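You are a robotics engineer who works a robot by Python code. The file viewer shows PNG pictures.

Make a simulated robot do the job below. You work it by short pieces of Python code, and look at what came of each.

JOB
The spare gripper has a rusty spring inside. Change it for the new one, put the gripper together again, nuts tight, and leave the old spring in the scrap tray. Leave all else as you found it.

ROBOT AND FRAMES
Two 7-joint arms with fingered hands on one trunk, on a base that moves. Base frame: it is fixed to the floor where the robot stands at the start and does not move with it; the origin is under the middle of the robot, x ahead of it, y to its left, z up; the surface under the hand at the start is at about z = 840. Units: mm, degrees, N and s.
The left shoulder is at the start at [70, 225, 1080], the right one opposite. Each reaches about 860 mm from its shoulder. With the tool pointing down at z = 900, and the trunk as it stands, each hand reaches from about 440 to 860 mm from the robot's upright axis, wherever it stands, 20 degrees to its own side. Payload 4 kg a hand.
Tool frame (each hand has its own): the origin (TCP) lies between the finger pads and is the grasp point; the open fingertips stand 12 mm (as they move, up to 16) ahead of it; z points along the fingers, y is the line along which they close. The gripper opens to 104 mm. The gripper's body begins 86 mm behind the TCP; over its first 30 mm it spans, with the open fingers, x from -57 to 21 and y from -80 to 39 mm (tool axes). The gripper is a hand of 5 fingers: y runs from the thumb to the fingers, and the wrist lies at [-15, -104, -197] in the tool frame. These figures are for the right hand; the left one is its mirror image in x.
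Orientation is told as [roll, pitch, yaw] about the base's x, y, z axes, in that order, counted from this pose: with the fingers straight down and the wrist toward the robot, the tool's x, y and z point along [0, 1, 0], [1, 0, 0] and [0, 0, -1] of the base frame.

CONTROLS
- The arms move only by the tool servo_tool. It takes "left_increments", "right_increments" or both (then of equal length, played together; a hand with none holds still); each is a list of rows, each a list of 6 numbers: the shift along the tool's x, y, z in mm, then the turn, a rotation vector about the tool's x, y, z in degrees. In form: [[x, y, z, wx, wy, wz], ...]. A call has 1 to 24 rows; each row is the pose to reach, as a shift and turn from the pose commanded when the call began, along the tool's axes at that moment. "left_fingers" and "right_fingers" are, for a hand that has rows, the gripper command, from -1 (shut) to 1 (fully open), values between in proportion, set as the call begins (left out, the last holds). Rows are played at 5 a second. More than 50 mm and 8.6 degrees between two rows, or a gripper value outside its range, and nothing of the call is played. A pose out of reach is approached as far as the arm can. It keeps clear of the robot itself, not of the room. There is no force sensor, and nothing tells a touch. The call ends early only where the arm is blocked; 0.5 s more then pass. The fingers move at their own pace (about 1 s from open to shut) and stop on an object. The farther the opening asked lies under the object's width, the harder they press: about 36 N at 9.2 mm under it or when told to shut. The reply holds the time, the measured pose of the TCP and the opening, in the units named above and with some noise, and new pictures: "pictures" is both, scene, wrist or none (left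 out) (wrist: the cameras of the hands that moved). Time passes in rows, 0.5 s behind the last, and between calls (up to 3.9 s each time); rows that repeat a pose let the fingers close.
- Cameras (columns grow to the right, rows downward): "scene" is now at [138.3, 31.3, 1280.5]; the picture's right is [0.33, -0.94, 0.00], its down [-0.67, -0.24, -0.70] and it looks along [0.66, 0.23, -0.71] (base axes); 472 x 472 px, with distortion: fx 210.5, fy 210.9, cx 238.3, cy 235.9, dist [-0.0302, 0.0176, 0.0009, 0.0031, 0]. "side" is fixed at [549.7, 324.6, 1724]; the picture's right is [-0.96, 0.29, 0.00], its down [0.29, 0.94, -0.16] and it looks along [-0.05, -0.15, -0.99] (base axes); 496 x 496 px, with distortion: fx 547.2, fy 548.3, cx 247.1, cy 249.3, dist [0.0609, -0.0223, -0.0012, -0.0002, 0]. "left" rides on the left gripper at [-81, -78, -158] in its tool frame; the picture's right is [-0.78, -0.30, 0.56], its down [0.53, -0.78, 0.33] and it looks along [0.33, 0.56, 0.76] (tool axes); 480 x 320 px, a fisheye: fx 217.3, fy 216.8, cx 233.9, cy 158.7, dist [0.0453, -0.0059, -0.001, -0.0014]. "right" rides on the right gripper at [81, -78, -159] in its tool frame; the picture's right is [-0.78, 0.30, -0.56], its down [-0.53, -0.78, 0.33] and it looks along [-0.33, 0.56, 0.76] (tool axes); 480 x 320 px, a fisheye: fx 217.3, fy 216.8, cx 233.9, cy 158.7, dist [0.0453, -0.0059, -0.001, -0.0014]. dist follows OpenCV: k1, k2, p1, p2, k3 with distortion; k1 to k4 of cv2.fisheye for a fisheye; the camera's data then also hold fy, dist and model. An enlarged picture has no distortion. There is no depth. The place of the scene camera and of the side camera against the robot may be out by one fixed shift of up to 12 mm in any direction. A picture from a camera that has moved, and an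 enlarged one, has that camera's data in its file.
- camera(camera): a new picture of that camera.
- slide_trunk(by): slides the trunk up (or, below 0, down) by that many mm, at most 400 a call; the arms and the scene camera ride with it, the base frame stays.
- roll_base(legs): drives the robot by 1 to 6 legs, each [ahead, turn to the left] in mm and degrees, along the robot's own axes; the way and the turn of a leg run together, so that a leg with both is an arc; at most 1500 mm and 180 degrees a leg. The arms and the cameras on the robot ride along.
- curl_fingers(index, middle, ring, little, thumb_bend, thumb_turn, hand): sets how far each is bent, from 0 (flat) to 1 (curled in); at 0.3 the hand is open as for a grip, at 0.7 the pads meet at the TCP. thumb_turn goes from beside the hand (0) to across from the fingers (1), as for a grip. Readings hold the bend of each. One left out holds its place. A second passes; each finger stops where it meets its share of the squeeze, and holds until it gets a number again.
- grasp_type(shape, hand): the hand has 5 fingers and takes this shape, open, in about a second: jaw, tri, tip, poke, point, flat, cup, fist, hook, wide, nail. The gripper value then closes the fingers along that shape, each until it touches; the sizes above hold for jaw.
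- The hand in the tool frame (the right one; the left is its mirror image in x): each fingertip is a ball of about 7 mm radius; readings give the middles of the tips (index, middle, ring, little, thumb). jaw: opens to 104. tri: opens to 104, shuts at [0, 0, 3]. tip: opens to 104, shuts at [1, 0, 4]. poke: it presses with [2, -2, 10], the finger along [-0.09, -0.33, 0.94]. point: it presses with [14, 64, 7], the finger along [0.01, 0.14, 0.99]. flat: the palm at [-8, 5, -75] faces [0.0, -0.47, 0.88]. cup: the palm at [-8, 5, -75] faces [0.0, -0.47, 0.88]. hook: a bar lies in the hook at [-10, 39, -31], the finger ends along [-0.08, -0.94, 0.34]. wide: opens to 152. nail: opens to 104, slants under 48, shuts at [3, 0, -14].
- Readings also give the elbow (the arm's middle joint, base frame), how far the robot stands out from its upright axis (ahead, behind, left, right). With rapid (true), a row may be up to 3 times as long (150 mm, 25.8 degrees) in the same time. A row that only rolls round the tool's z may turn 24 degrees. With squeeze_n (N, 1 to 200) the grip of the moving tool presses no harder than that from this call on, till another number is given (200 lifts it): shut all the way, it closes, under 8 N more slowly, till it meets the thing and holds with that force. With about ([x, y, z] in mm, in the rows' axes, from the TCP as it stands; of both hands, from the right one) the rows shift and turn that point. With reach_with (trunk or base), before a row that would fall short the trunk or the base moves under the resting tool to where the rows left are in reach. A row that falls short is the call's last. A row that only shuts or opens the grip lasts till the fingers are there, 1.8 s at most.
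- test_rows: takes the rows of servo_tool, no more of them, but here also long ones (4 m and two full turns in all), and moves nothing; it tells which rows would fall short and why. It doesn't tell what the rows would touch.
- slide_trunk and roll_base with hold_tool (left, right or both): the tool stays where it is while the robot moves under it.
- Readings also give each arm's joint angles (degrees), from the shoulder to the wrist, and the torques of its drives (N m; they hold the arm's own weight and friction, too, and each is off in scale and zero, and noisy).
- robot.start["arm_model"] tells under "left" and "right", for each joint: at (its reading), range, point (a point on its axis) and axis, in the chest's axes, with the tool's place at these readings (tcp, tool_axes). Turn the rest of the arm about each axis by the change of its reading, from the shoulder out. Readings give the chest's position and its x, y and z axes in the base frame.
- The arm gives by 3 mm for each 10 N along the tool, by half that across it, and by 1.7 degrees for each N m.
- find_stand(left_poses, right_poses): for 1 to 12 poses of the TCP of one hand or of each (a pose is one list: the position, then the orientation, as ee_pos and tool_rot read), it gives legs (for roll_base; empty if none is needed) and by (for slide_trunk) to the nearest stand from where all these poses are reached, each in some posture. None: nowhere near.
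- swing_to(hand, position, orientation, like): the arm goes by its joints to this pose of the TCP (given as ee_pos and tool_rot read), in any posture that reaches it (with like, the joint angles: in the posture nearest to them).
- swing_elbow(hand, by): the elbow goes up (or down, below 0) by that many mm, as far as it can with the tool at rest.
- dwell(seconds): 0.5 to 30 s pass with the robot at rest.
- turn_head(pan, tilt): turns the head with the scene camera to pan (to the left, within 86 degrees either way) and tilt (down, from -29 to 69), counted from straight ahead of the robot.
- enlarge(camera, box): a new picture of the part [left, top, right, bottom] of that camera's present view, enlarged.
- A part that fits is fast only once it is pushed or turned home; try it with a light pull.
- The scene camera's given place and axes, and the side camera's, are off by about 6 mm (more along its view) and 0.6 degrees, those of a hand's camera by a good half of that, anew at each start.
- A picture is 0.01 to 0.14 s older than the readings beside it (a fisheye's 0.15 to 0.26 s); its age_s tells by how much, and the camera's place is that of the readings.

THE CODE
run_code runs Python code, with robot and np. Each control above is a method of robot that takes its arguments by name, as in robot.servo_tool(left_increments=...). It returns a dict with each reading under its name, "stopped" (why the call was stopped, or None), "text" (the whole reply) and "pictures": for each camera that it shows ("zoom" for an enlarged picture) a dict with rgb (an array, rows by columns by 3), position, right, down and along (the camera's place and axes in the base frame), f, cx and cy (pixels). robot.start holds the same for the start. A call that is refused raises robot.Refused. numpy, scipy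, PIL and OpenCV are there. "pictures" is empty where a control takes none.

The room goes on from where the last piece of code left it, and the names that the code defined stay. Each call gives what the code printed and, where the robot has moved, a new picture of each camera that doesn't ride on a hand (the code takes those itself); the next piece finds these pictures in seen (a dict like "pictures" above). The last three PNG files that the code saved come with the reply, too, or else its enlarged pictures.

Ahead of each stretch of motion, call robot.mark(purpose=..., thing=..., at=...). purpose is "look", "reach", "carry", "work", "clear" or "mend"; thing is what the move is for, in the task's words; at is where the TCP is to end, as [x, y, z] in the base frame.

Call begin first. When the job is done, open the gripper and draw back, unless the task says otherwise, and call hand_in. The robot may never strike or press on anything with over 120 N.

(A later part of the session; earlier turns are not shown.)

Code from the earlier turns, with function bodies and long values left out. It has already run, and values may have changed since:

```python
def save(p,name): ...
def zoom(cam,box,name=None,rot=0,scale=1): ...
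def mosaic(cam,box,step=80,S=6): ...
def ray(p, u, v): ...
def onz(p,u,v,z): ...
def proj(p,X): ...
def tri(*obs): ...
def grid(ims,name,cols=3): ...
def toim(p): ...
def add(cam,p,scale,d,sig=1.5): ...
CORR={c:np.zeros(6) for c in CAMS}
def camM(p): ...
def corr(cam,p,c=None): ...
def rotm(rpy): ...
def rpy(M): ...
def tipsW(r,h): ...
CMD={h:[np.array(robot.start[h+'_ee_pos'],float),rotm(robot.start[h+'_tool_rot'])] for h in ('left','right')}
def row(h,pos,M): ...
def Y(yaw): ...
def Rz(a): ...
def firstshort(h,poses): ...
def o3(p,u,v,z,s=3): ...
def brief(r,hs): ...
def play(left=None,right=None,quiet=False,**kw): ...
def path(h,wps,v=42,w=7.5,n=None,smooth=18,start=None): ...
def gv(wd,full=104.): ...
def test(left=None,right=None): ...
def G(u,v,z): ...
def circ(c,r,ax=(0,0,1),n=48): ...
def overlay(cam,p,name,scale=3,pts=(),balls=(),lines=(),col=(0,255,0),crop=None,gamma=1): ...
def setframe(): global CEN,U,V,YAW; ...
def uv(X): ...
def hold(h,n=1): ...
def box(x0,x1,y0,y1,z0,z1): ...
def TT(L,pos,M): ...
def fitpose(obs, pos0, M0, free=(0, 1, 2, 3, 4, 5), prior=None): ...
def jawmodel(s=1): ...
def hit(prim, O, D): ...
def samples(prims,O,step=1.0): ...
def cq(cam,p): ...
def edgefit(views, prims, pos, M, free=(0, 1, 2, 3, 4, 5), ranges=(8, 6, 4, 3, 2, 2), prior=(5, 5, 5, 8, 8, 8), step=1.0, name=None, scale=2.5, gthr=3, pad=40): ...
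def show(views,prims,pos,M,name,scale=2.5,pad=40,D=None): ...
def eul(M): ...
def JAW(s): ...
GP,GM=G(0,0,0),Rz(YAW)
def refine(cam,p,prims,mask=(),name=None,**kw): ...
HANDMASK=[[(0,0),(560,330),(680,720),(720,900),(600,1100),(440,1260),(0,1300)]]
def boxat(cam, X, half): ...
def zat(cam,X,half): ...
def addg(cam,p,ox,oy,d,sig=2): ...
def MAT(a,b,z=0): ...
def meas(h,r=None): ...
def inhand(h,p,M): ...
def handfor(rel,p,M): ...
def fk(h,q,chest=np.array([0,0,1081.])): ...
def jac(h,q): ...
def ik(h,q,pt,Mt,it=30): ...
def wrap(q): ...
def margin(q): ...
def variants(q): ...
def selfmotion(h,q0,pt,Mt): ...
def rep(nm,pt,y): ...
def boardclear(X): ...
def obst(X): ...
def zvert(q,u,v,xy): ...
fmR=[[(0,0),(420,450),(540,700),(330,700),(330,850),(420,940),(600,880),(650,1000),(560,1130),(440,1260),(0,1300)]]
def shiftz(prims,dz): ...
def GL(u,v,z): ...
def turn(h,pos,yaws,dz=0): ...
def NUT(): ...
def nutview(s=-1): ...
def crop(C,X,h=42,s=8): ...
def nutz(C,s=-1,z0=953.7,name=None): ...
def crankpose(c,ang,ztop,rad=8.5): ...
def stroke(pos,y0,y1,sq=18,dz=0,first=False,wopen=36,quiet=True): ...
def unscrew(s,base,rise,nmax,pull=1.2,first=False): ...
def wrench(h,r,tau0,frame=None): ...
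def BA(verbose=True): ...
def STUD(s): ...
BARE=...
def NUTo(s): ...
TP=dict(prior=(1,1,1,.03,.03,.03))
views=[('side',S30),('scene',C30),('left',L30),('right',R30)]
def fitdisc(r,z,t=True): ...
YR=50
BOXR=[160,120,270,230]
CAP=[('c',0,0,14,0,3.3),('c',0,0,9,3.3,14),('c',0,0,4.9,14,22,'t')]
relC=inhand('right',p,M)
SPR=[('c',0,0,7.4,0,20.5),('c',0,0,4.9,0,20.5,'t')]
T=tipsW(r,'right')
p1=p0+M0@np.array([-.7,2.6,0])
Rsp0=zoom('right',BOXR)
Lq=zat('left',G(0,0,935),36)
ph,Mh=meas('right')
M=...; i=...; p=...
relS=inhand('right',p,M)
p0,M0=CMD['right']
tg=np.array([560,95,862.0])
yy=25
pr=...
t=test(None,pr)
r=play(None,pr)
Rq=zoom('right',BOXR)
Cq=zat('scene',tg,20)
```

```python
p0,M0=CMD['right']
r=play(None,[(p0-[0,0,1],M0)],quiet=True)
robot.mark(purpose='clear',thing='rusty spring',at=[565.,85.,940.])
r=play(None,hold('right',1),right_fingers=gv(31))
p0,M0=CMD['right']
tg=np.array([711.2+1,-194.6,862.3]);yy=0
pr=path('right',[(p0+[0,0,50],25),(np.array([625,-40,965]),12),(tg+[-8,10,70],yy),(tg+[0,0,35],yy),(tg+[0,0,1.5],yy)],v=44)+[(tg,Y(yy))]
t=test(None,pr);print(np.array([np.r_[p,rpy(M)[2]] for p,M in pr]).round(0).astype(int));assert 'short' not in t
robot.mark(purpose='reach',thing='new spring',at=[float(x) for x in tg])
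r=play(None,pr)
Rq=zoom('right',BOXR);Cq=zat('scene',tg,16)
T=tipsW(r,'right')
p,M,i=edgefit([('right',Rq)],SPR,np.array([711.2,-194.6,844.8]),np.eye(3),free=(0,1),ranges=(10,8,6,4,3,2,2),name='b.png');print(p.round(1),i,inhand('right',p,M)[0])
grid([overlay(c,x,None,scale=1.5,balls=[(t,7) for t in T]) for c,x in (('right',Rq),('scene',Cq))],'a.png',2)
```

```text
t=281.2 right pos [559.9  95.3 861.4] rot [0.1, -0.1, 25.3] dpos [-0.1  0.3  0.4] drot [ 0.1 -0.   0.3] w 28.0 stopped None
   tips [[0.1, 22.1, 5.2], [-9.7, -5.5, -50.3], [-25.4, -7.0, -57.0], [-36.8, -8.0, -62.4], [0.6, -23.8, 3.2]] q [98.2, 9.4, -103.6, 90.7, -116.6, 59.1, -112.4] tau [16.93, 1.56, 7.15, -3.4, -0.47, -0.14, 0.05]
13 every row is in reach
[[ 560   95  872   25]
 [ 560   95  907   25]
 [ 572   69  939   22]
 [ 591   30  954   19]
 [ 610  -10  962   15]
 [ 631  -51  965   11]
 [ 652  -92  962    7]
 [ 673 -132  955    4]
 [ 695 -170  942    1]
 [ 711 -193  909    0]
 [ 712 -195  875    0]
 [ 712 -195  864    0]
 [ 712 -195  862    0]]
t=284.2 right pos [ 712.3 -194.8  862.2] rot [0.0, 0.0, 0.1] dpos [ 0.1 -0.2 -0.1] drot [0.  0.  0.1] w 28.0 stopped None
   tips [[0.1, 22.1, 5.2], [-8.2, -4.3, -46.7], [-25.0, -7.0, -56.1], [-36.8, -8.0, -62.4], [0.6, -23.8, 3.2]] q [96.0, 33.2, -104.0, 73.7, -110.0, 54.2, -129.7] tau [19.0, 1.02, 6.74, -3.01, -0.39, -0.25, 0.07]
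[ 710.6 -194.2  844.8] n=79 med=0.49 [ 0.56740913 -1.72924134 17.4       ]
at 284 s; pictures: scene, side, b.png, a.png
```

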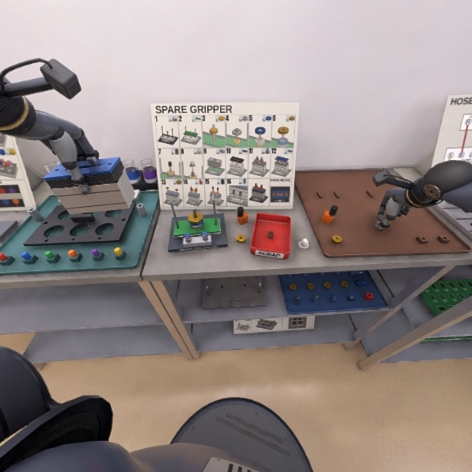

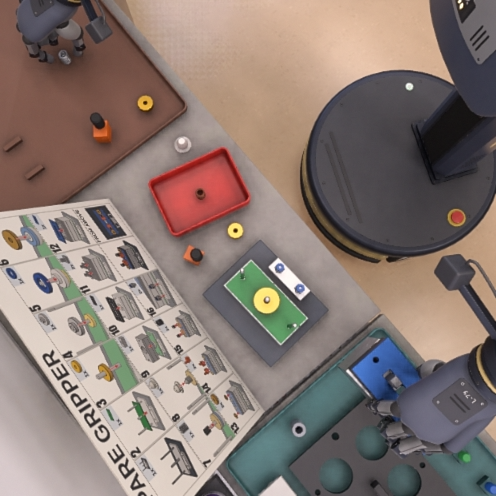

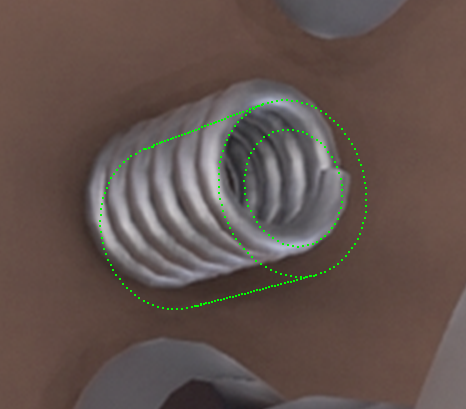

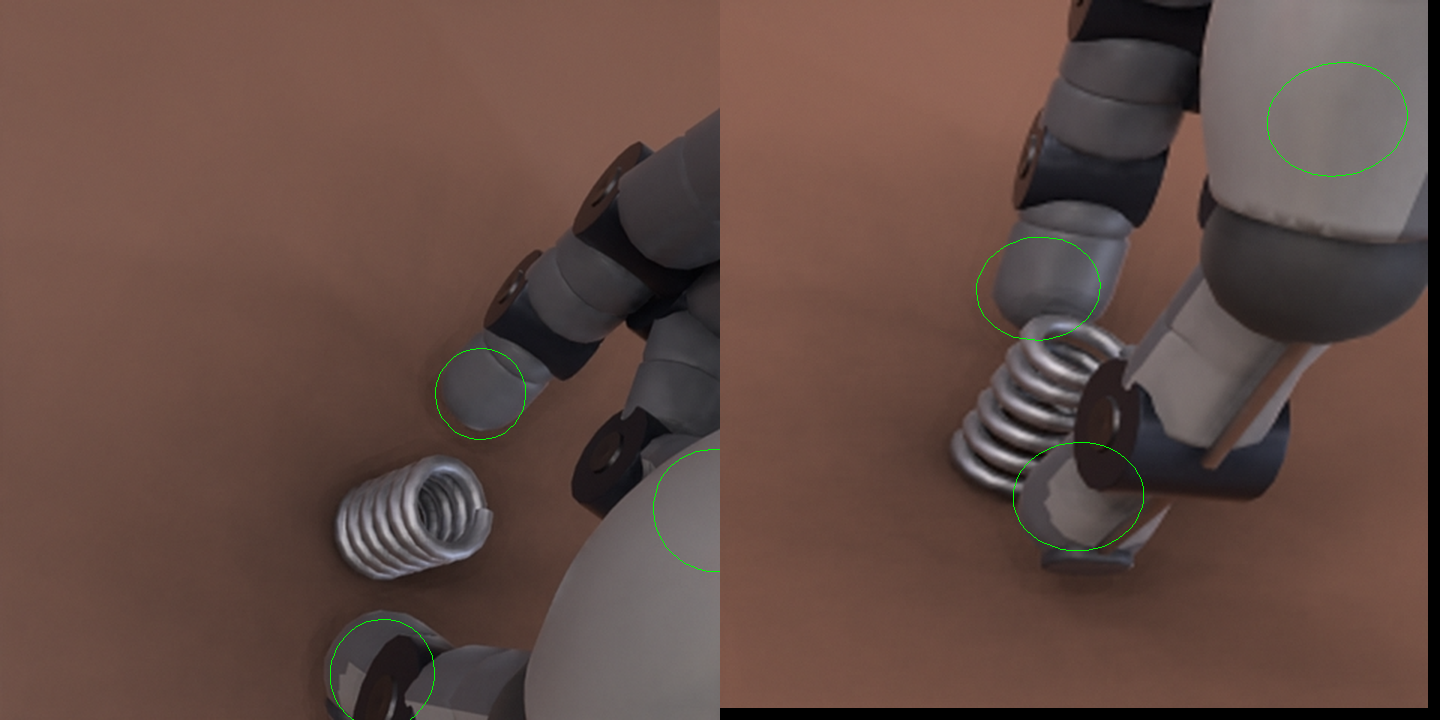

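```python
Sq=zat('side',[711,-194,858],14)
p=onz(corr('right',Rq),448/1.5,508/1.5,865.3);print(p,inhand('right',p,np.eye(3))[0])
p2,M,i=edgefit([('right',Rq),('scene',Cq),('side',Sq)],SPR,p-[0,0,20.5],np.eye(3),free=(0,1,2),ranges=(5,4,3,2,2),name='b.png');print(p2.round(1),i,inhand('right',p2,M)[0])
```

```text
[ 711.18303768 -191.98742372  865.3       ] [ 2.81452146 -1.11205175 -3.1       ]
[ 710.6 -191.   845.9] n=252 med=0.50 [ 3.80852455 -1.70015631 16.30548096]
at 284 s; pictures: b.png
```

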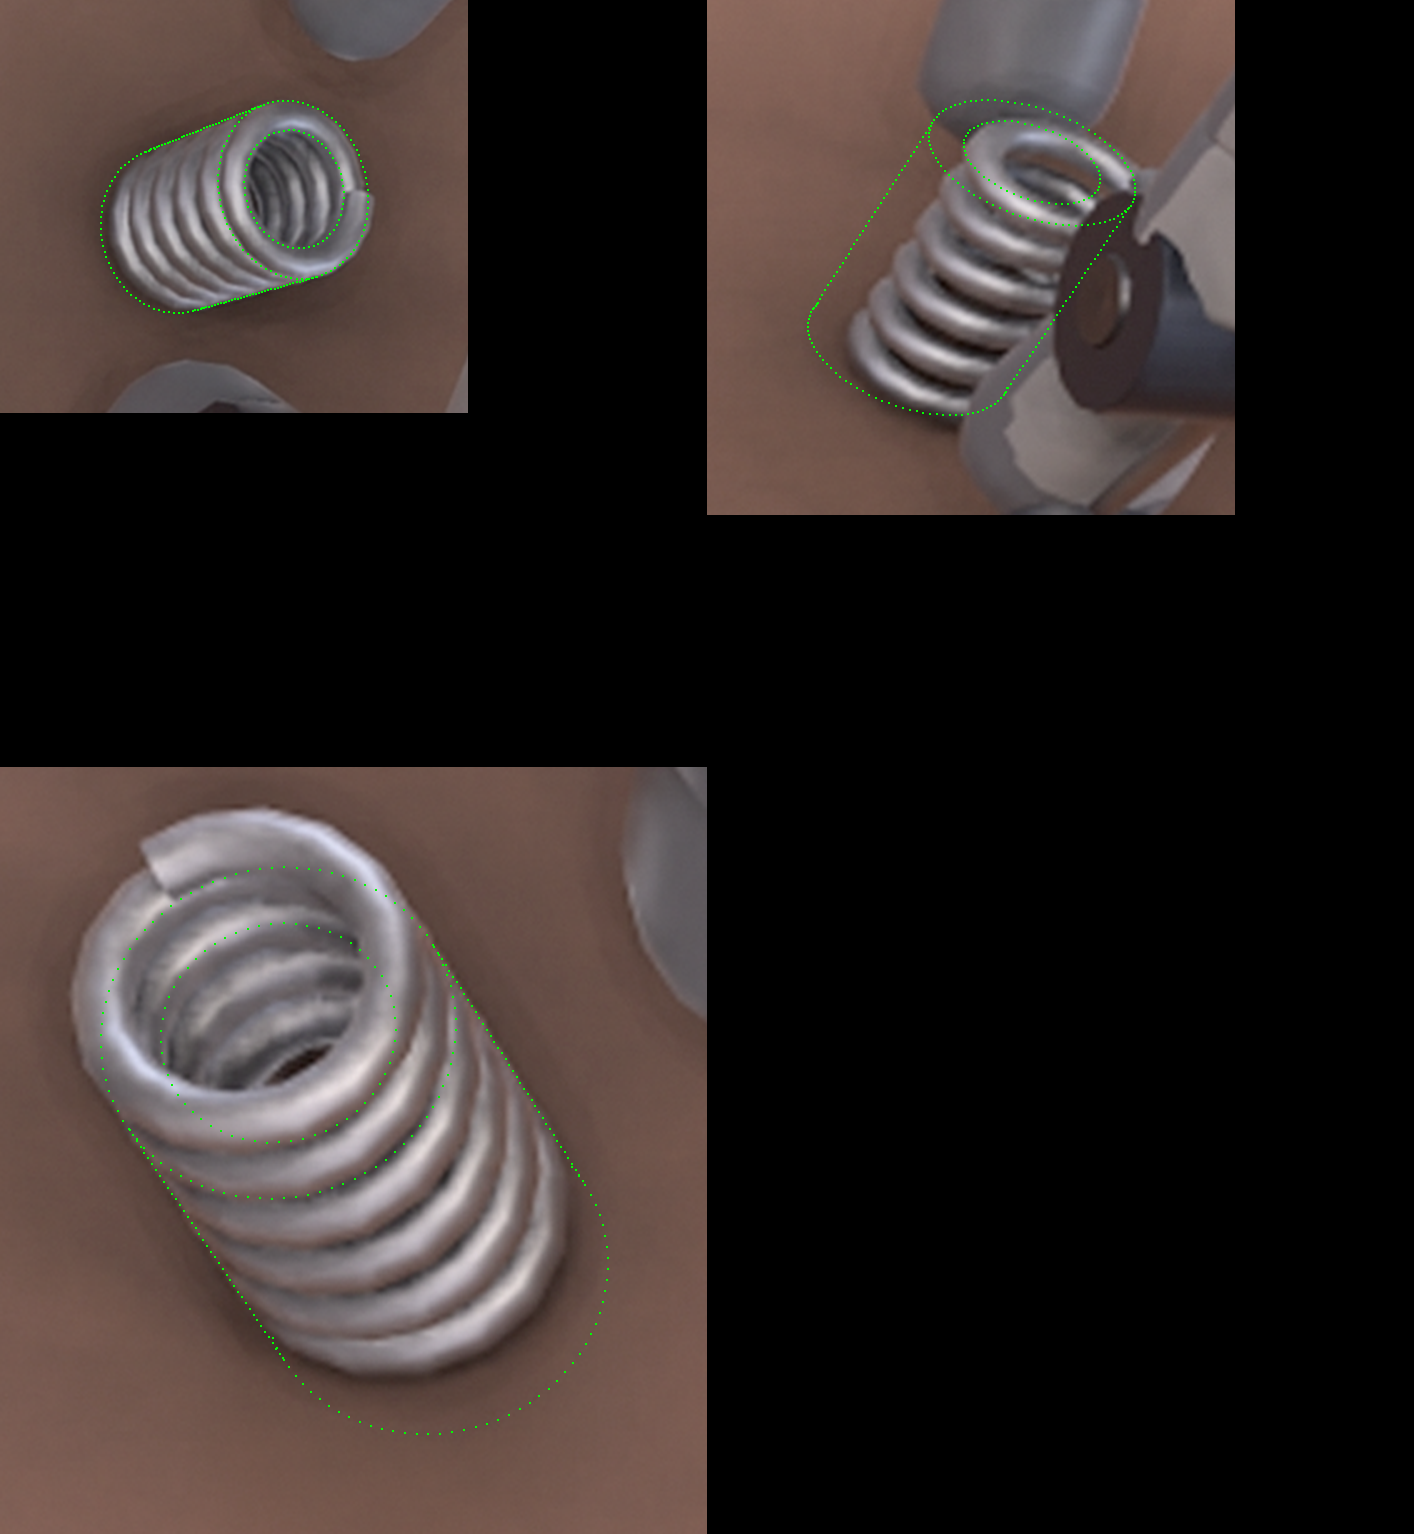

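```python
Rq=zoom('right',BOXR)
print(type(Rq), Rq.keys() if hasattr(Rq,'keys') else None)
grid([toim(Rq),toim(Rsp0)],'a.png',cols=2)
s=robot.camera(camera='scene'); toim(s['pictures']['scene']).resize((944,944)).save('b.png')
s2=robot.camera(camera='side'); toim(s2['pictures']['side']).resize((992,992)).save('c.png')
print(s['text'])
print(SPR, CAP, relS, relC)
```

```text
<class 'dict'> dict_keys(['position', 'right', 'down', 'along', 'f', 'cx', 'cy', 'age_s', 'rgb'])
taken
[('c', 0, 0, 7.4, 0, 20.5), ('c', 0, 0, 4.9, 0, 20.5, 't')] [('c', 0, 0, 14, 0, 3.3), ('c', 0, 0, 9, 3.3, 14), ('c', 0, 0, 4.9, 14, 22, 't')] (array([-2.57347513,  0.8871086 , 17.24297471]), array([[-0.38734124,  0.92192534, -0.00451956],
       [ 0.92177054,  0.38735989,  0.01707031],
       [ 0.01748825,  0.00244604, -0.99984408]])) (array([-0.61966838, -0.99434441, 12.88651195]), array([[-0.39346599,  0.91852315,  0.03872637],
       [ 0.9190752 ,  0.39401325, -0.00737125],
       [-0.02202937,  0.03269211, -0.99922266]]))
at 284 s; pictures: a.png, b.png, c.png
```

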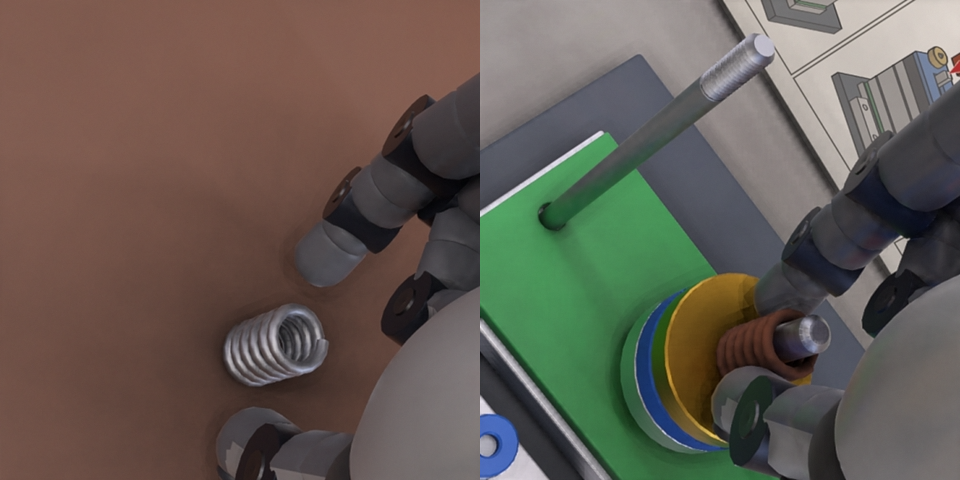

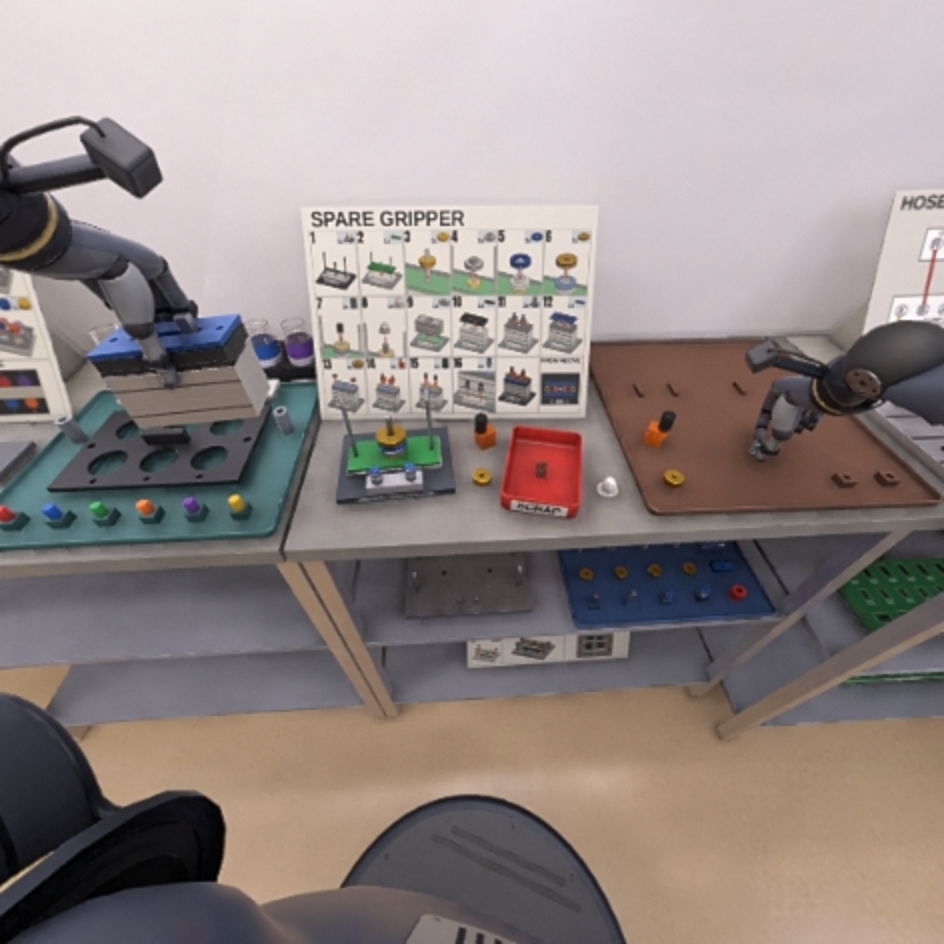

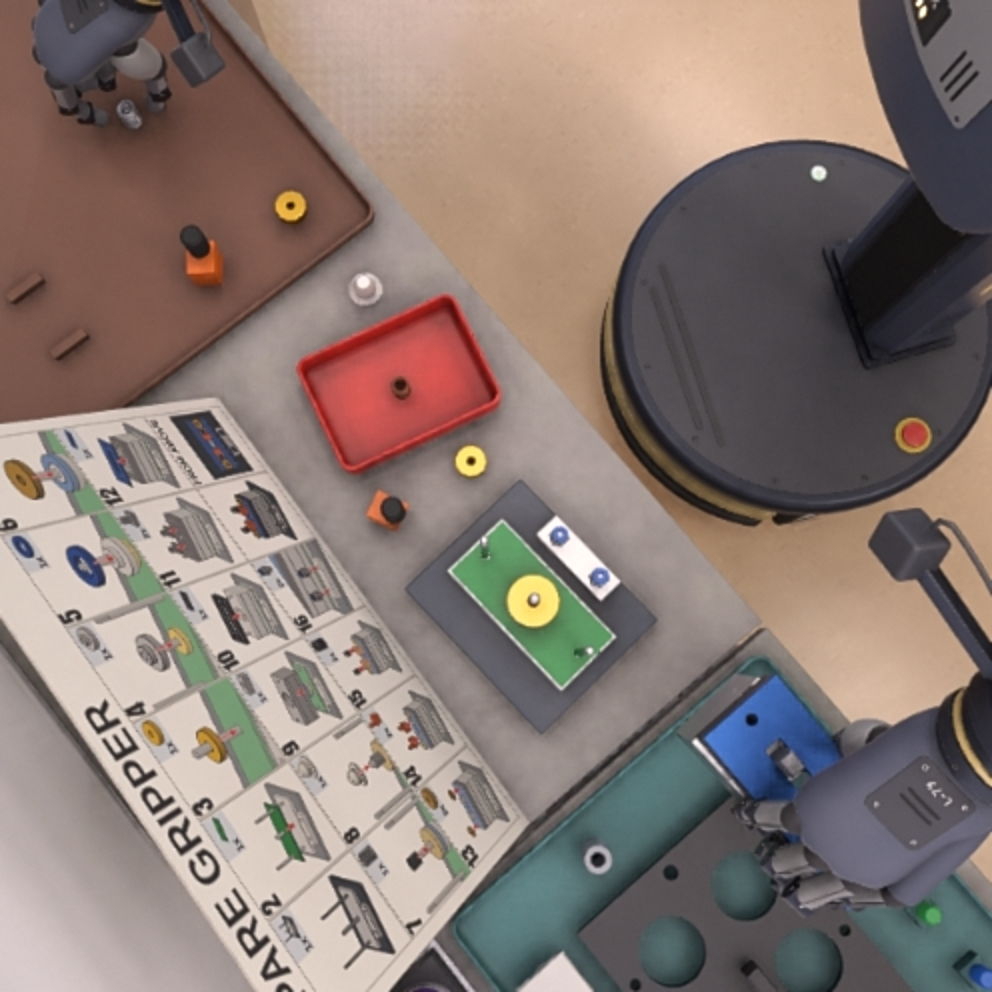

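```python
tg=np.array([711.2,-192.0,862.3])
robot.mark(purpose='reach',thing='new spring',at=tg.tolist())
r=play(right=[(tg,Y(0))])
r=play(right=hold('right',5),right_fingers=-1,squeeze_n=9)
Rq=zoom('right',BOXR)
grid([toim(Rq),toim(Rsp0)],'a.png',cols=2)
print(r['text'])
```

```text
t=284.7 right pos [ 710.8 -191.7  863.1] rot [0.0, 0.0, 0.0] dpos [-0.4  0.3  0.8] drot [0. 0. 0.] w 28.0 stopped None
   tips [[0.1, 22.1, 5.2], [-8.2, -4.3, -46.7], [-25.0, -7.0, -56.1], [-36.8, -8.0, -62.4], [0.6, -23.8, 3.2]] q [96.1, 33.1, -104.0, 73.9, -110.1, 54.4, -129.3] tau [18.99, 0.09, 6.76, -3.19, -0.38, -0.24, 0.06]
t=286.7 right pos [ 711.3 -191.5  862.8] rot [0.0, 0.0, 0.1] dpos [0.1 0.5 0.5] drot [0.  0.  0.1] w 7.3 stopped None
   tips [[1.7, 10.1, 4.4], [-7.4, -2.6, -57.6], [-25.2, -6.2, -64.4], [-35.8, -7.5, -68.9], [-0.3, -13.5, 2.6]] q [96.1, 33.0, -104.1, 73.9, -110.2, 54.3, -129.2] tau [18.24, 0.39, 6.83, -2.66, -0.02, -0.13, 0.05]
time_s: 286.7
left_ee_pos: [392.3, 443.3, 1048.8]
left_tool_rot: [0.0, 0.4, 27.2]
left_grip_width: 48.9
left_shape: fingers
left_bend: [0.43, 0.42, 0.41, 0.41, 0.35, 1.0]
left_fingertips: [[-11.1, 38.3, 6.9], [13.2, 39.2, 10.4], [28.6, 45.1, -0.4], [42.4, 46.0, -14.0], [1.4, -24.0, 6.2]]
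left_joint angles: [141.3, 92.7, -103.7, 124.6, 77.9, -101.9, 52.6]
left_joint torques: [9.47, -11.56, 10.47, -2.39, -1.68, 1.53, 0.11]
left_elbow: [75.4, 558.4, 1078.6]
right_ee_pos: [711.3, -191.5, 862.8]
right_tool_rot: [0.0, 0.0, 0.1]
right_grip_width: 7.3
right_shape: tip
right_bend: [0.66, 0.99, 1.0, 1.0, 0.65, 1.0]
right_fingertips: [[1.7, 10.1, 4.4], [-7.4, -2.6, -57.6], [-25.2, -6.2, -64.4], [-35.8, -7.5, -68.9], [-0.3, -13.5, 2.6]]
right_joint angles: [96.1, 33.0, -104.1, 73.9, -110.2, 54.3, -129.2]
right_joint torques: [18.24, 0.39, 6.83, -2.66, -0.02, -0.13, 0.05]
right_elbow: [357.9, -391.2, 1104.2]
right joints allow a turn about the tool's z of: [90.0, -20.0]
trunk travel left (down, up): [-575.0, 365.0]
robot x, y, heading: [-4.2, -2.3, 0.4]
stands out: [754.0, 270.0, 623.0, 463.0]
chest position: [1.2, 1.9, 1081.2]
chest axes: [[1.0, 0.0, -0.0016], [0.0, 1.0, -0.0013], [0.0016, 0.0013, 1.0]]
head pan, tilt: [19.4, 45.5]
at 287 s; pictures: scene, side, a.png
```

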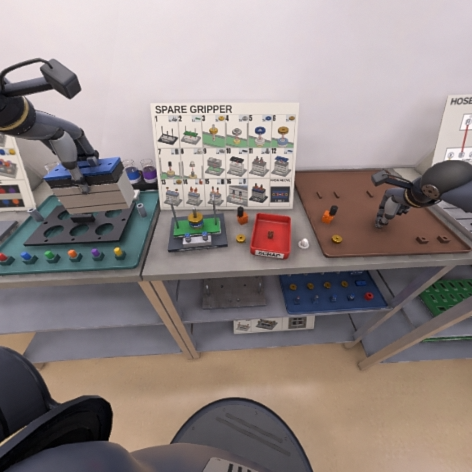

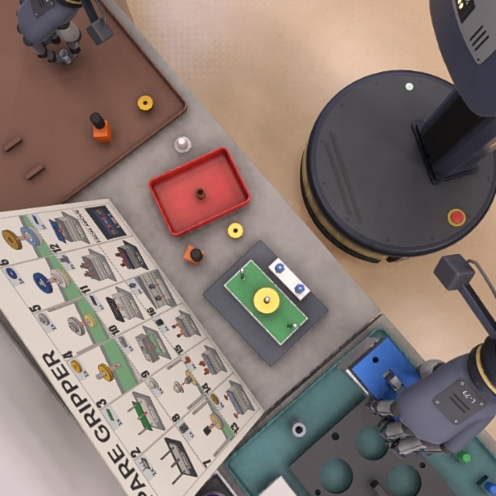

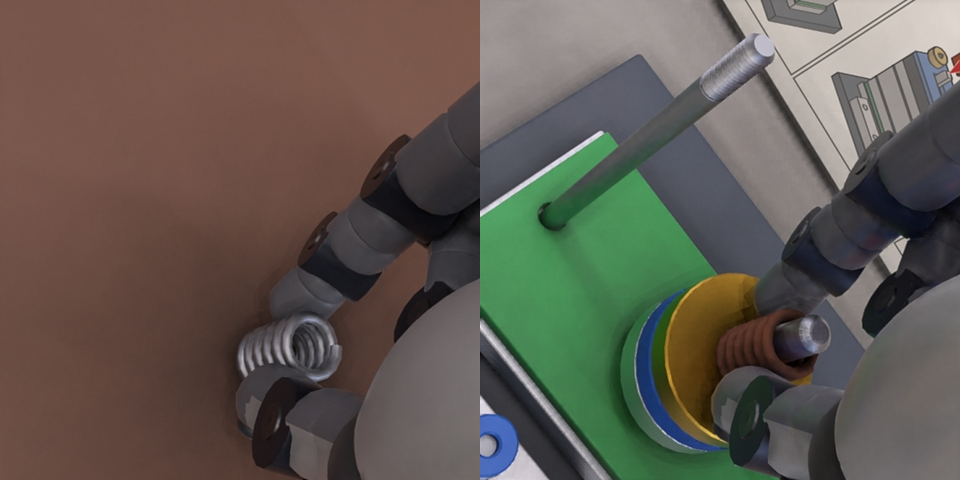

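```python
tg=np.array([509.3,289.3,953.])
p0=CMD['right'][0].copy()
pr=path('right',[(p0+[0,0,10],0),(p0+[-10,5,60],2),((610,-40,985),22),((520,180,1015),44),((509.3,280,1010),50),((509.3,289.3,985),50),(tg,50)],v=44)
pr=[(p0+[0,0,5],Y(0))]+pr+[(tg+[0,0,-0.3],Y(50))]
print(len(pr))
for p_,M_ in pr: print(p_.round(0), rpy(M_).round(0) if hasattr(rpy(M_),'round') else rpy(M_), round(float(boardclear(p_)),0))
print(test(right=pr[:24]))
```

```text
18
[ 711. -192.  867.] [0. 0. 0.] 79.0
[ 711. -192.  874.] [0. 0. 0.] 82.0
[ 706. -190.  908.] [0. 0. 1.] 103.0
[ 686. -170.  943.] [0. 0. 5.] 131.0
[ 662. -134.  961.] [ 0.  0. 10.] 149.0
[640. -95. 972.] [ 0.  0. 15.] 161.0
[618. -55. 982.] [ 0.  0. 20.] 172.0
[597. -15. 991.] [ 0.  0. 25.] 181.0
[576.  26. 999.] [ 0.  0. 30.] 190.0
[ 556.   68. 1006.] [ 0.  0. 34.] 197.0
[ 539.  110. 1011.] [ 0.  0. 38.] 201.0
[ 525.  155. 1014.] [ 0.  0. 42.] 201.0
[ 517.  201. 1015.] [ 0.  0. 45.] 194.0
[ 512.  247. 1013.] [ 0.  0. 49.] 184.0
[509. 287. 999.] [ 0.  0. 50.] 166.0
[509. 289. 965.] [ 0.  0. 50.] 148.0
[509. 289. 953.] [ 0.  0. 50.] 142.0
[509. 289. 953.] [ 0.  0. 50.] 142.0
18 every row is in reach
every row is in reach
right fingertips at the last pose, as now bent (base frame): [[514.0, 298.0, 948.0], [512.0, 282.0, 1010.0], [524.0, 269.0, 1017.0], [531.0, 261.0, 1022.0], [499.0, 279.0, 950.0]]
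at 287 s; pictures: scene, side
```

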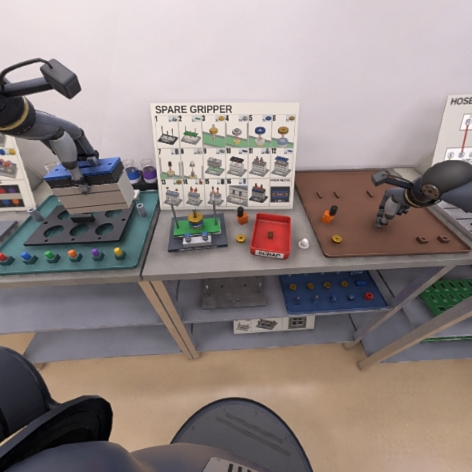

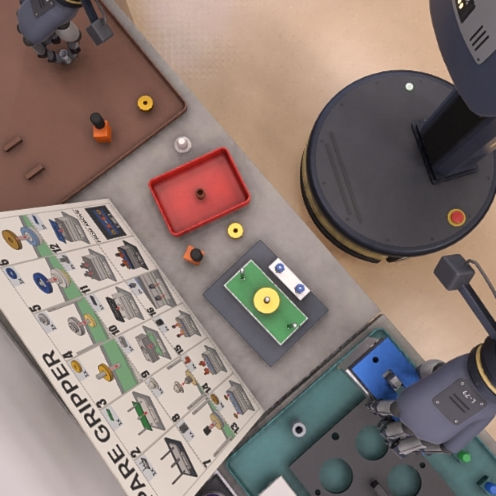

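```python
robot.mark(purpose='carry',thing='new spring',at=[509.3,289.3,920])
r=play(right=pr)
Rq=zoom('right',BOXR)
Cq=zat('scene',G(0,0,930),45)
Sq=zat('side',G(0,0,930),45)
grid([toim(Rq),toim(Rsp0),toim(Cq),toim(Sq)],'a.png',cols=2)
```

```text
t=290.8 right pos [508.9 288.9 953.6] rot [-0.2, 0.0, 50.0] dpos [-0.4 -0.4  0.9] drot [-0.1 -0.2  0. ] w 5.6 stopped None
   tips [[1.5, 9.1, 5.4], [-7.6, -3.1, -59.3], [-24.2, -4.6, -64.2], [-36.9, -4.8, -71.5], [1.2, -14.1, 3.1]] q [103.1, -18.7, -93.5, 59.9, -95.2, 57.6, -146.1] tau [16.13, 4.06, 6.12, -3.84, -0.19, -0.43, 0.04]
at 291 s; pictures: scene, side, a.png
```

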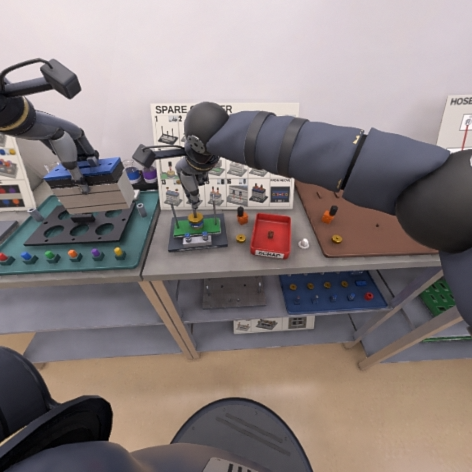

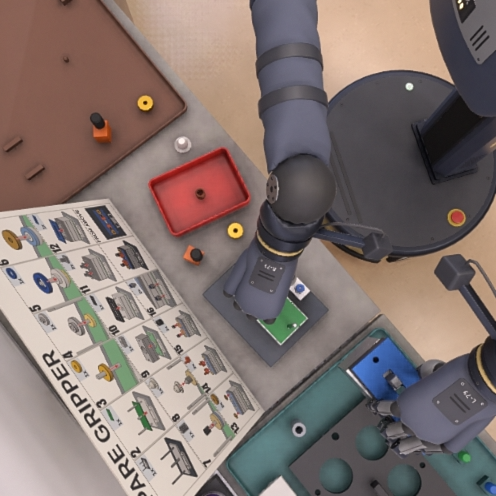

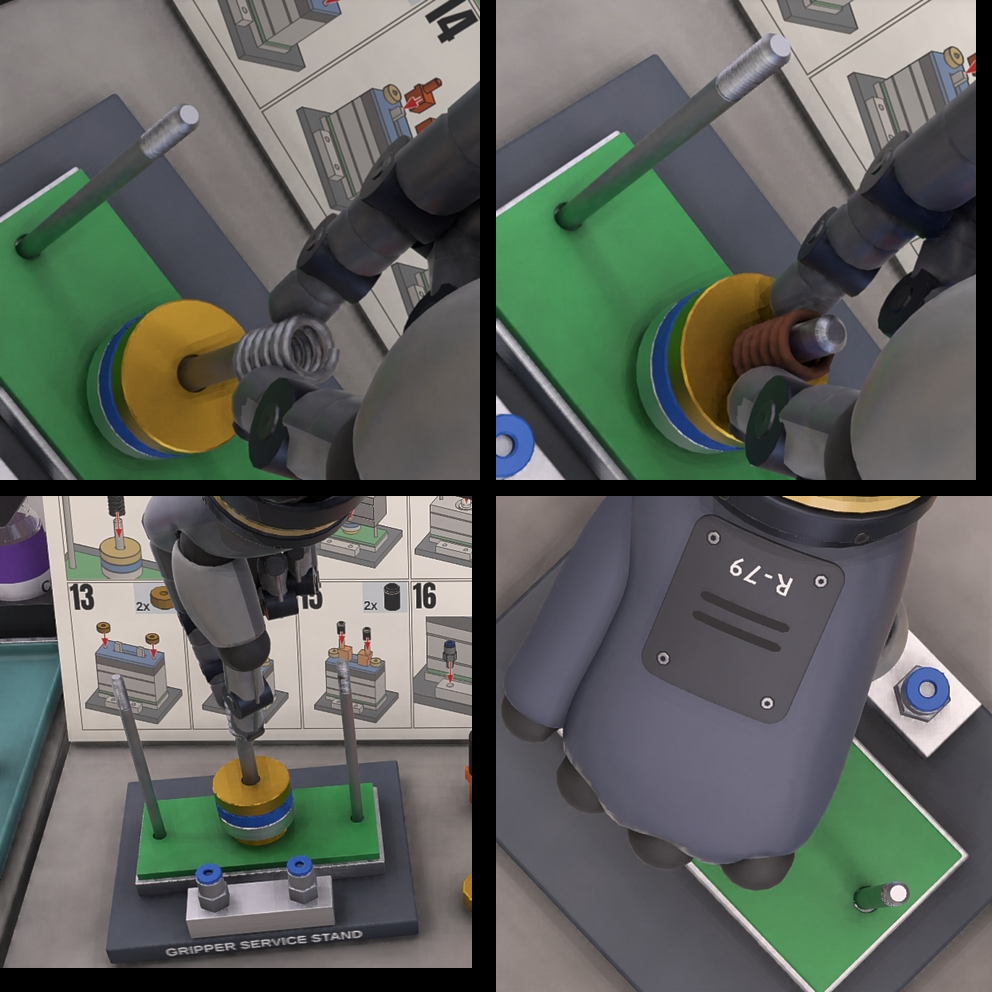

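```python
Rq2=zoom('right',[200,170,260,230])
Cq2=zat('scene',G(0,0,938),22)
grid([toim(Rq2).resize((720,720)),toim(Cq2).resize((720,720))],'a.png',cols=2)
print(Rq2['rgb'].shape,Cq2['rgb'].shape)
print(BARE); print(fmR, HANDMASK if len(str(HANDMASK))<400 else '')
print(CORR)
```

```text
(480, 480, 3) (472, 472, 3)
[('b', -61.7, -40.2, -36, 36, 853.6, 867.7), ('c', -51, 22, 6.3, 880, 888.3, 't'), ('c', -51, -22, 6.3, 880, 888.3, 't'), ('c', -51, 22, 8.5, 867, 879, 'n'), ('c', -51, -22, 8.5, 867, 879, 'n'), ('c', -51, 22, 2.1, 880, 888.3, 't'), ('c', -51, -22, 2.1, 880, 888.3, 't'), ('b', -29.6, 29.6, -63.6, 63.6, 853.6, 864.7, 'n'), ('b', -27.7, 27.7, -61.8, 61.9, 864.7, 868.9), ('c', 0, 52, 2.95, 868.9, 967.5), ('c', 0, 52, 1.9, 967.5, 970, 't'), ('c', 0, -52, 2.95, 868.9, 967.5), ('c', 0, -52, 1.9, 967.5, 970, 't'), ('c', 0, 0, 19, 876, 901, 'n')]
[[(0, 0), (420, 450), (540, 700), (330, 700), (330, 850), (420, 940), (600, 880), (650, 1000), (560, 1130), (440, 1260), (0, 1300)]] [[(0, 0), (560, 330), (680, 720), (720, 900), (600, 1100), (440, 1260), (0, 1300)]]
{'side': array([-1.01279282,  6.05667309,  2.48530114, -0.28028617,  0.06281091,
       -0.38992889]), 'scene': array([-6.47668023,  0.39635402, 15.74620997, -0.45964177,  0.00725284,
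       -0.2880852 ]), 'left': array([-0.97717453, -1.19061475, -5.39143591, -0.25771153, -0.2155128 ,
       -0.11635105]), 'right': array([ 2.1629431 , -2.17317284,  1.1498487 , -0.18996824, -0.01579574,
       -0.25023666])}
at 291 s; pictures: a.png
```

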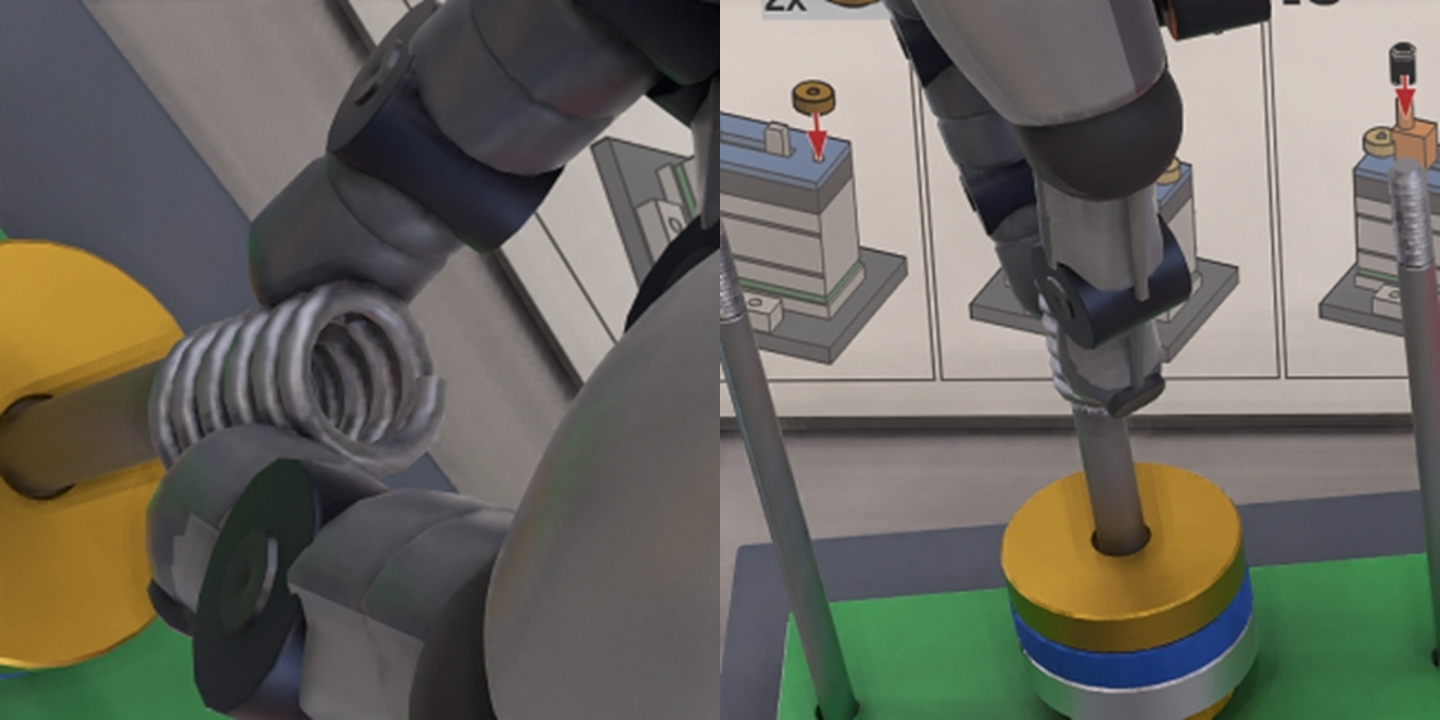

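```python
Rq=zoom('right',BOXR)
Rc=refine('right',Rq,BARE,name='a.png',**TP)
print(type(Rc))
```

```text
refine right object seen shifted by (u,v,z) [-2.3 -3.8  5.1] rot [ 0.85 -1.43 -0.  ] n=314 med=0.24
<class 'numpy.ndarray'>
at 291 s; pictures: a.png
```

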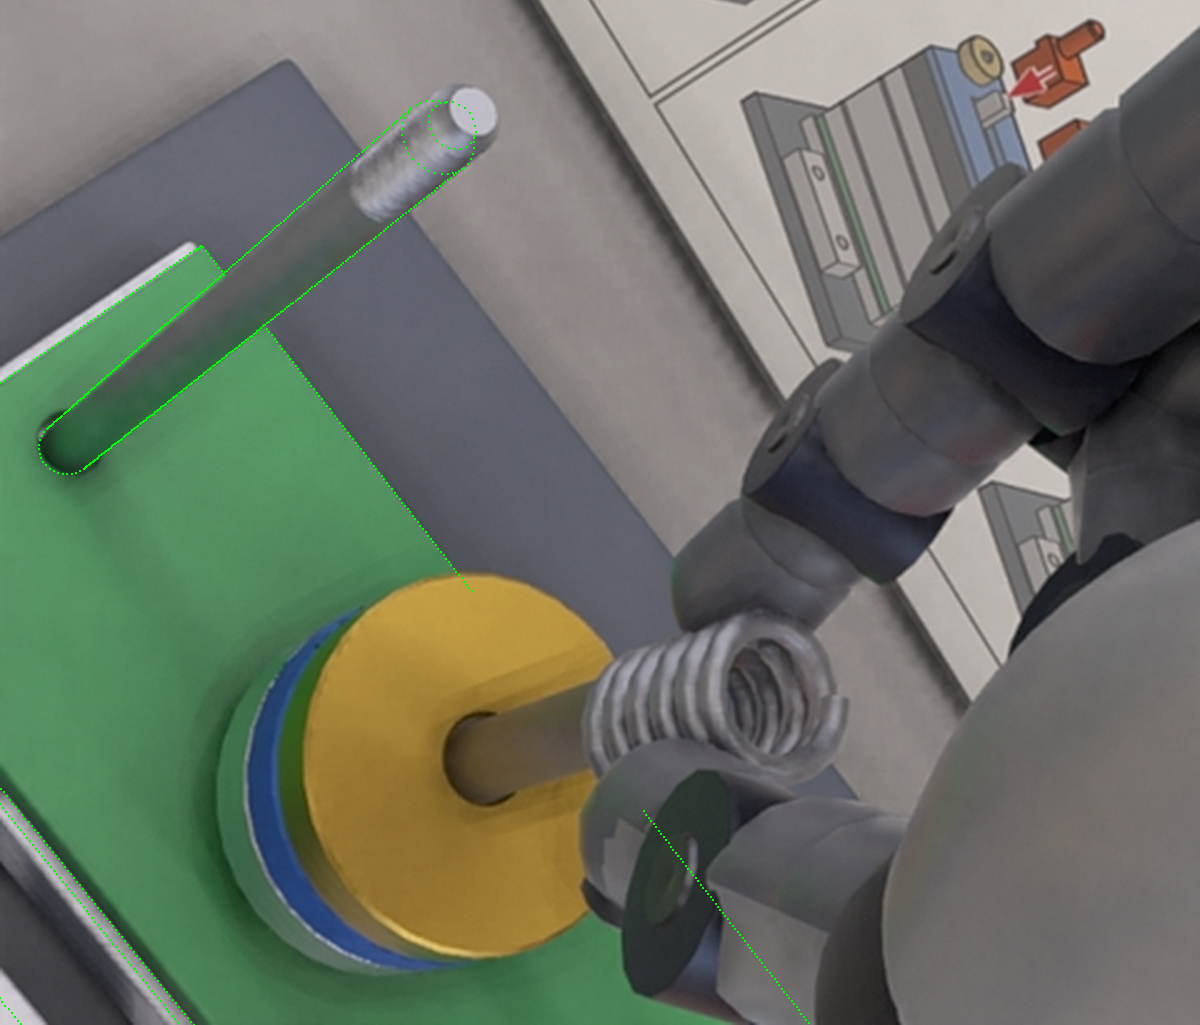

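```python
print(GP,GM)
PINM=[b for b in BARE if not (b[0]=='c' and b[3]==19)]+[('c',0,0,19,894,902),('c',0,0,4.0,902,927,),('c',0,0,4.6,901.9,902,'t')]
print(edgefit.__doc__, refine.__doc__)
import dis
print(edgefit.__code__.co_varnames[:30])
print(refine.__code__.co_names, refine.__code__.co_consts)
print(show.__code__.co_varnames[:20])
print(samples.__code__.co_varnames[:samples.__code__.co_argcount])
```

```text
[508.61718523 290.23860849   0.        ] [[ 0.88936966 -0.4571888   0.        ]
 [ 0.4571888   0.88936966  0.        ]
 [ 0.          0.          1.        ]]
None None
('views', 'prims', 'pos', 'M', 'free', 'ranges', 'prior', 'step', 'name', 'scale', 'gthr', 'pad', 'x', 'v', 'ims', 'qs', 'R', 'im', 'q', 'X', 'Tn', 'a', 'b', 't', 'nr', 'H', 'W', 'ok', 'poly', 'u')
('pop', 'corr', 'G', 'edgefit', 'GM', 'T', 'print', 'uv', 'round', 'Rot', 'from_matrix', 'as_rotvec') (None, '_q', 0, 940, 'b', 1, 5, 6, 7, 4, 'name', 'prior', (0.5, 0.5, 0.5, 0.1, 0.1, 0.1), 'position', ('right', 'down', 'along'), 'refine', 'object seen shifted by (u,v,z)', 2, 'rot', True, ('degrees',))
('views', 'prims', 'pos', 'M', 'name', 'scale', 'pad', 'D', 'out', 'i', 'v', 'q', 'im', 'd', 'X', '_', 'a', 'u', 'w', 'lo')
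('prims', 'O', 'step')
at 291 s; pictures: none, as the robot has not moved
```

```python
print([[type(x).__name__ if not isinstance(x,str) else x for x in v] for v in views])
dis.dis(cq)
dis.dis(refine)
```

```text
3           LOAD_FAST                1 (p)
               LOAD_ATTR                1 (pop + NULL|self)
               LOAD_CONST               1 ('_q')
               LOAD_CONST               0 (None)
               CALL                     2
               POP_TOP

  94           LOAD_GLOBAL              3 (corr + NULL)
               LOAD_FAST_LOAD_FAST      1 (cam, p)
               CALL                     2
               STORE_FAST               6 (q)
               LOAD_GLOBAL              5 (G + NULL)
               LOAD_CONST               2 (0)
               LOAD_CONST               2 (0)
               LOAD_CONST               3 (940)
               CALL                     3
               STORE_FAST_LOAD_FAST   114 (c, prims)
               GET_ITER
               LOAD_FAST_AND_CLEAR      8 (x)
               SWAP                     2
       L1:     BUILD_LIST               0
               SWAP                     2
               GET_ITER
       L2:     FOR_ITER                73 (to L5)
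               STORE_FAST_LOAD_FAST   136 (x, x)
               LOAD_CONST               2 (0)
               BINARY_SUBSCR
               LOAD_CONST               4 ('b')
               COMPARE_OP              88 (bool(==))
               POP_JUMP_IF_FALSE       33 (to L3)
               LOAD_FAST                8 (x)
               LOAD_CONST               2 (0)
               BINARY_SUBSCR
               BUILD_LIST               1
               LOAD_FAST                8 (x)
               LOAD_CONST               5 (1)
               LOAD_CONST               6 (5)
               BINARY_SLICE
               LIST_EXTEND              1
               LOAD_FAST                8 (x)
               LOAD_CONST               6 (5)
               BINARY_SUBSCR
               LOAD_CONST               3 (940)
               BINARY_OP               10 (-)
               LIST_APPEND              1
               LOAD_FAST                8 (x)
               LOAD_CONST               7 (6)
               BINARY_SUBSCR
               LOAD_CONST               3 (940)
               BINARY_OP               10 (-)
               LIST_APPEND              1
               LOAD_FAST                8 (x)
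               LOAD_CONST               8 (7)
               LOAD_CONST               0 (None)
               BINARY_SLICE
               LIST_EXTEND              1
               CALL_INTRINSIC_1         6 (INTRINSIC_LIST_TO_TUPLE)
               JUMP_FORWARD            28 (to L4)
       L3:     BUILD_LIST               0
               LOAD_FAST                8 (x)
               LOAD_CONST               0 (None)
               LOAD_CONST               9 (4)
               BINARY_SLICE
               LIST_EXTEND              1
               LOAD_FAST                8 (x)
               LOAD_CONST               9 (4)
               BINARY_SUBSCR
               LOAD_CONST               3 (940)
               BINARY_OP               10 (-)
               LIST_APPEND              1
               LOAD_FAST                8 (x)
               LOAD_CONST               6 (5)
               BINARY_SUBSCR
               LOAD_CONST               3 (940)
               BINARY_OP               10 (-)
               LIST_APPEND              1
               LOAD_FAST                8 (x)
               LOAD_CONST               7 (6)
               LOAD_CONST               0 (None)
               BINARY_SLICE
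               LIST_EXTEND              1
               CALL_INTRINSIC_1         6 (INTRINSIC_LIST_TO_TUPLE)
       L4:     LIST_APPEND              2
               JUMP_BACKWARD           75 (to L2)
       L5:     END_FOR
               POP_TOP
       L6:     STORE_FAST               9 (pr)
               STORE_FAST               8 (x)

  95           LOAD_GLOBAL              7 (edgefit + NULL)
               LOAD_FAST_LOAD_FAST      1 (cam, p)
               LOAD_FAST                3 (mask)
               BUILD_TUPLE              3
               BUILD_LIST               1
               LOAD_FAST_LOAD_FAST    151 (pr, c)
               LOAD_GLOBAL              8 (GM)
               BUILD_TUPLE              4
               LOAD_CONST              10 ('name')
               LOAD_FAST                4 (name)
               BUILD_MAP                1
               LOAD_CONST              11 ('prior')
               LOAD_CONST              12 ((0.5, 0.5, 0.5, 0.1, 0.1, 0.1))
               BUILD_MAP                1
               LOAD_FAST                5 (kw)
               DICT_UPDATE              1
               DICT_MERGE               1
               CALL_FUNCTION_EX         1
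               UNPACK_SEQUENCE          3
               STORE_FAST_STORE_FAST  171 (pos, M)
               STORE_FAST              12 (info)

  96           LOAD_GLOBAL              8 (GM)
               LOAD_FAST               11 (M)
               LOAD_ATTR               10 (T)
               BINARY_OP                4 (@)
               STORE_FAST              13 (dM)

  97           LOAD_FAST_LOAD_FAST    125 (c, dM)
               LOAD_FAST                6 (q)
               LOAD_CONST              13 ('position')
               BINARY_SUBSCR
               LOAD_FAST               10 (pos)
               BINARY_OP               10 (-)
               BINARY_OP                4 (@)
               BINARY_OP                0 (+)
               LOAD_FAST                6 (q)
               LOAD_CONST              13 ('position')
               STORE_SUBSCR

  98           LOAD_CONST              14 (('right', 'down', 'along'))
               GET_ITER
       L7:     FOR_ITER                11 (to L8)
               STORE_FAST_LOAD_FAST   237 (k, dM)
               LOAD_FAST_LOAD_FAST    110 (q, k)
               BINARY_SUBSCR
               BINARY_OP                4 (@)
               LOAD_FAST_LOAD_FAST    110 (q, k)
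               STORE_SUBSCR
               JUMP_BACKWARD           13 (to L7)
       L8:     END_FOR
               POP_TOP

  99           LOAD_FAST_LOAD_FAST     97 (q, p)
               LOAD_CONST               1 ('_q')
               STORE_SUBSCR
               LOAD_GLOBAL             13 (print + NULL)
               LOAD_CONST              15 ('refine')
               LOAD_FAST                0 (cam)
               LOAD_CONST              16 ('object seen shifted by (u,v,z)')
               LOAD_GLOBAL             15 (uv + NULL)
               LOAD_FAST               10 (pos)
               CALL                     1
               LOAD_GLOBAL             15 (uv + NULL)
               LOAD_FAST                7 (c)
               CALL                     1
               BINARY_OP               10 (-)
               LOAD_ATTR               17 (round + NULL|self)
               LOAD_CONST              17 (2)
               CALL                     1
               LOAD_CONST              18 ('rot')
               LOAD_GLOBAL             18 (Rot)
               LOAD_ATTR               21 (from_matrix + NULL|self)
               LOAD_FAST               13 (dM)
               LOAD_ATTR               10 (T)
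               CALL                     1
               LOAD_ATTR               23 (as_rotvec + NULL|self)
               LOAD_CONST              19 (True)
               LOAD_CONST              20 (('degrees',))
               CALL_KW                  1
               LOAD_ATTR               17 (round + NULL|self)
               LOAD_CONST              17 (2)
               CALL                     1
               LOAD_FAST               12 (info)
               CALL                     7
               POP_TOP

 100           LOAD_FAST_LOAD_FAST    167 (pos, c)
               BINARY_OP               10 (-)
               RETURN_VALUE

  --   L9:     SWAP                     2
               POP_TOP

  94           SWAP                     2
               STORE_FAST               8 (x)
               RERAISE                  0
ExceptionTable:
  L1 to L6 -> L9 [2]
at 291 s; pictures: none, as the robot has not moved
```

```python
def showon(cam,p,prims,pos,M,name,scale=2.0):
    show([(cam,p,())],prims,pos,M,name,scale=scale)
hm=[[(232,345),(262,312),(268,285),(300,230),(350,170),(400,130),(480,80),(480,480),(240,480)]]
Rq.pop('_q',None); 
d1=refine('right',Rq,PINM,mask=hm,name='a.png',free=(0,1,2),prior=(5,5,5,1,1,1))
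Rsp0c=dict(Rsp0); Rsp0c.pop('_q',None)
d0=refine('right',Rsp0c,PINM,mask=hm,name='b.png',free=(0,1,2),prior=(5,5,5,1,1,1))
```

```text
refine right object seen shifted by (u,v,z) [-2.1  0.5  1.3] rot [0. 0. 0.] n=525 med=0.49
refine right object seen shifted by (u,v,z) [-1.3  0.6  1. ] rot [0. 0. 0.] n=570 med=0.48
at 291 s; pictures: a.png, b.png
```

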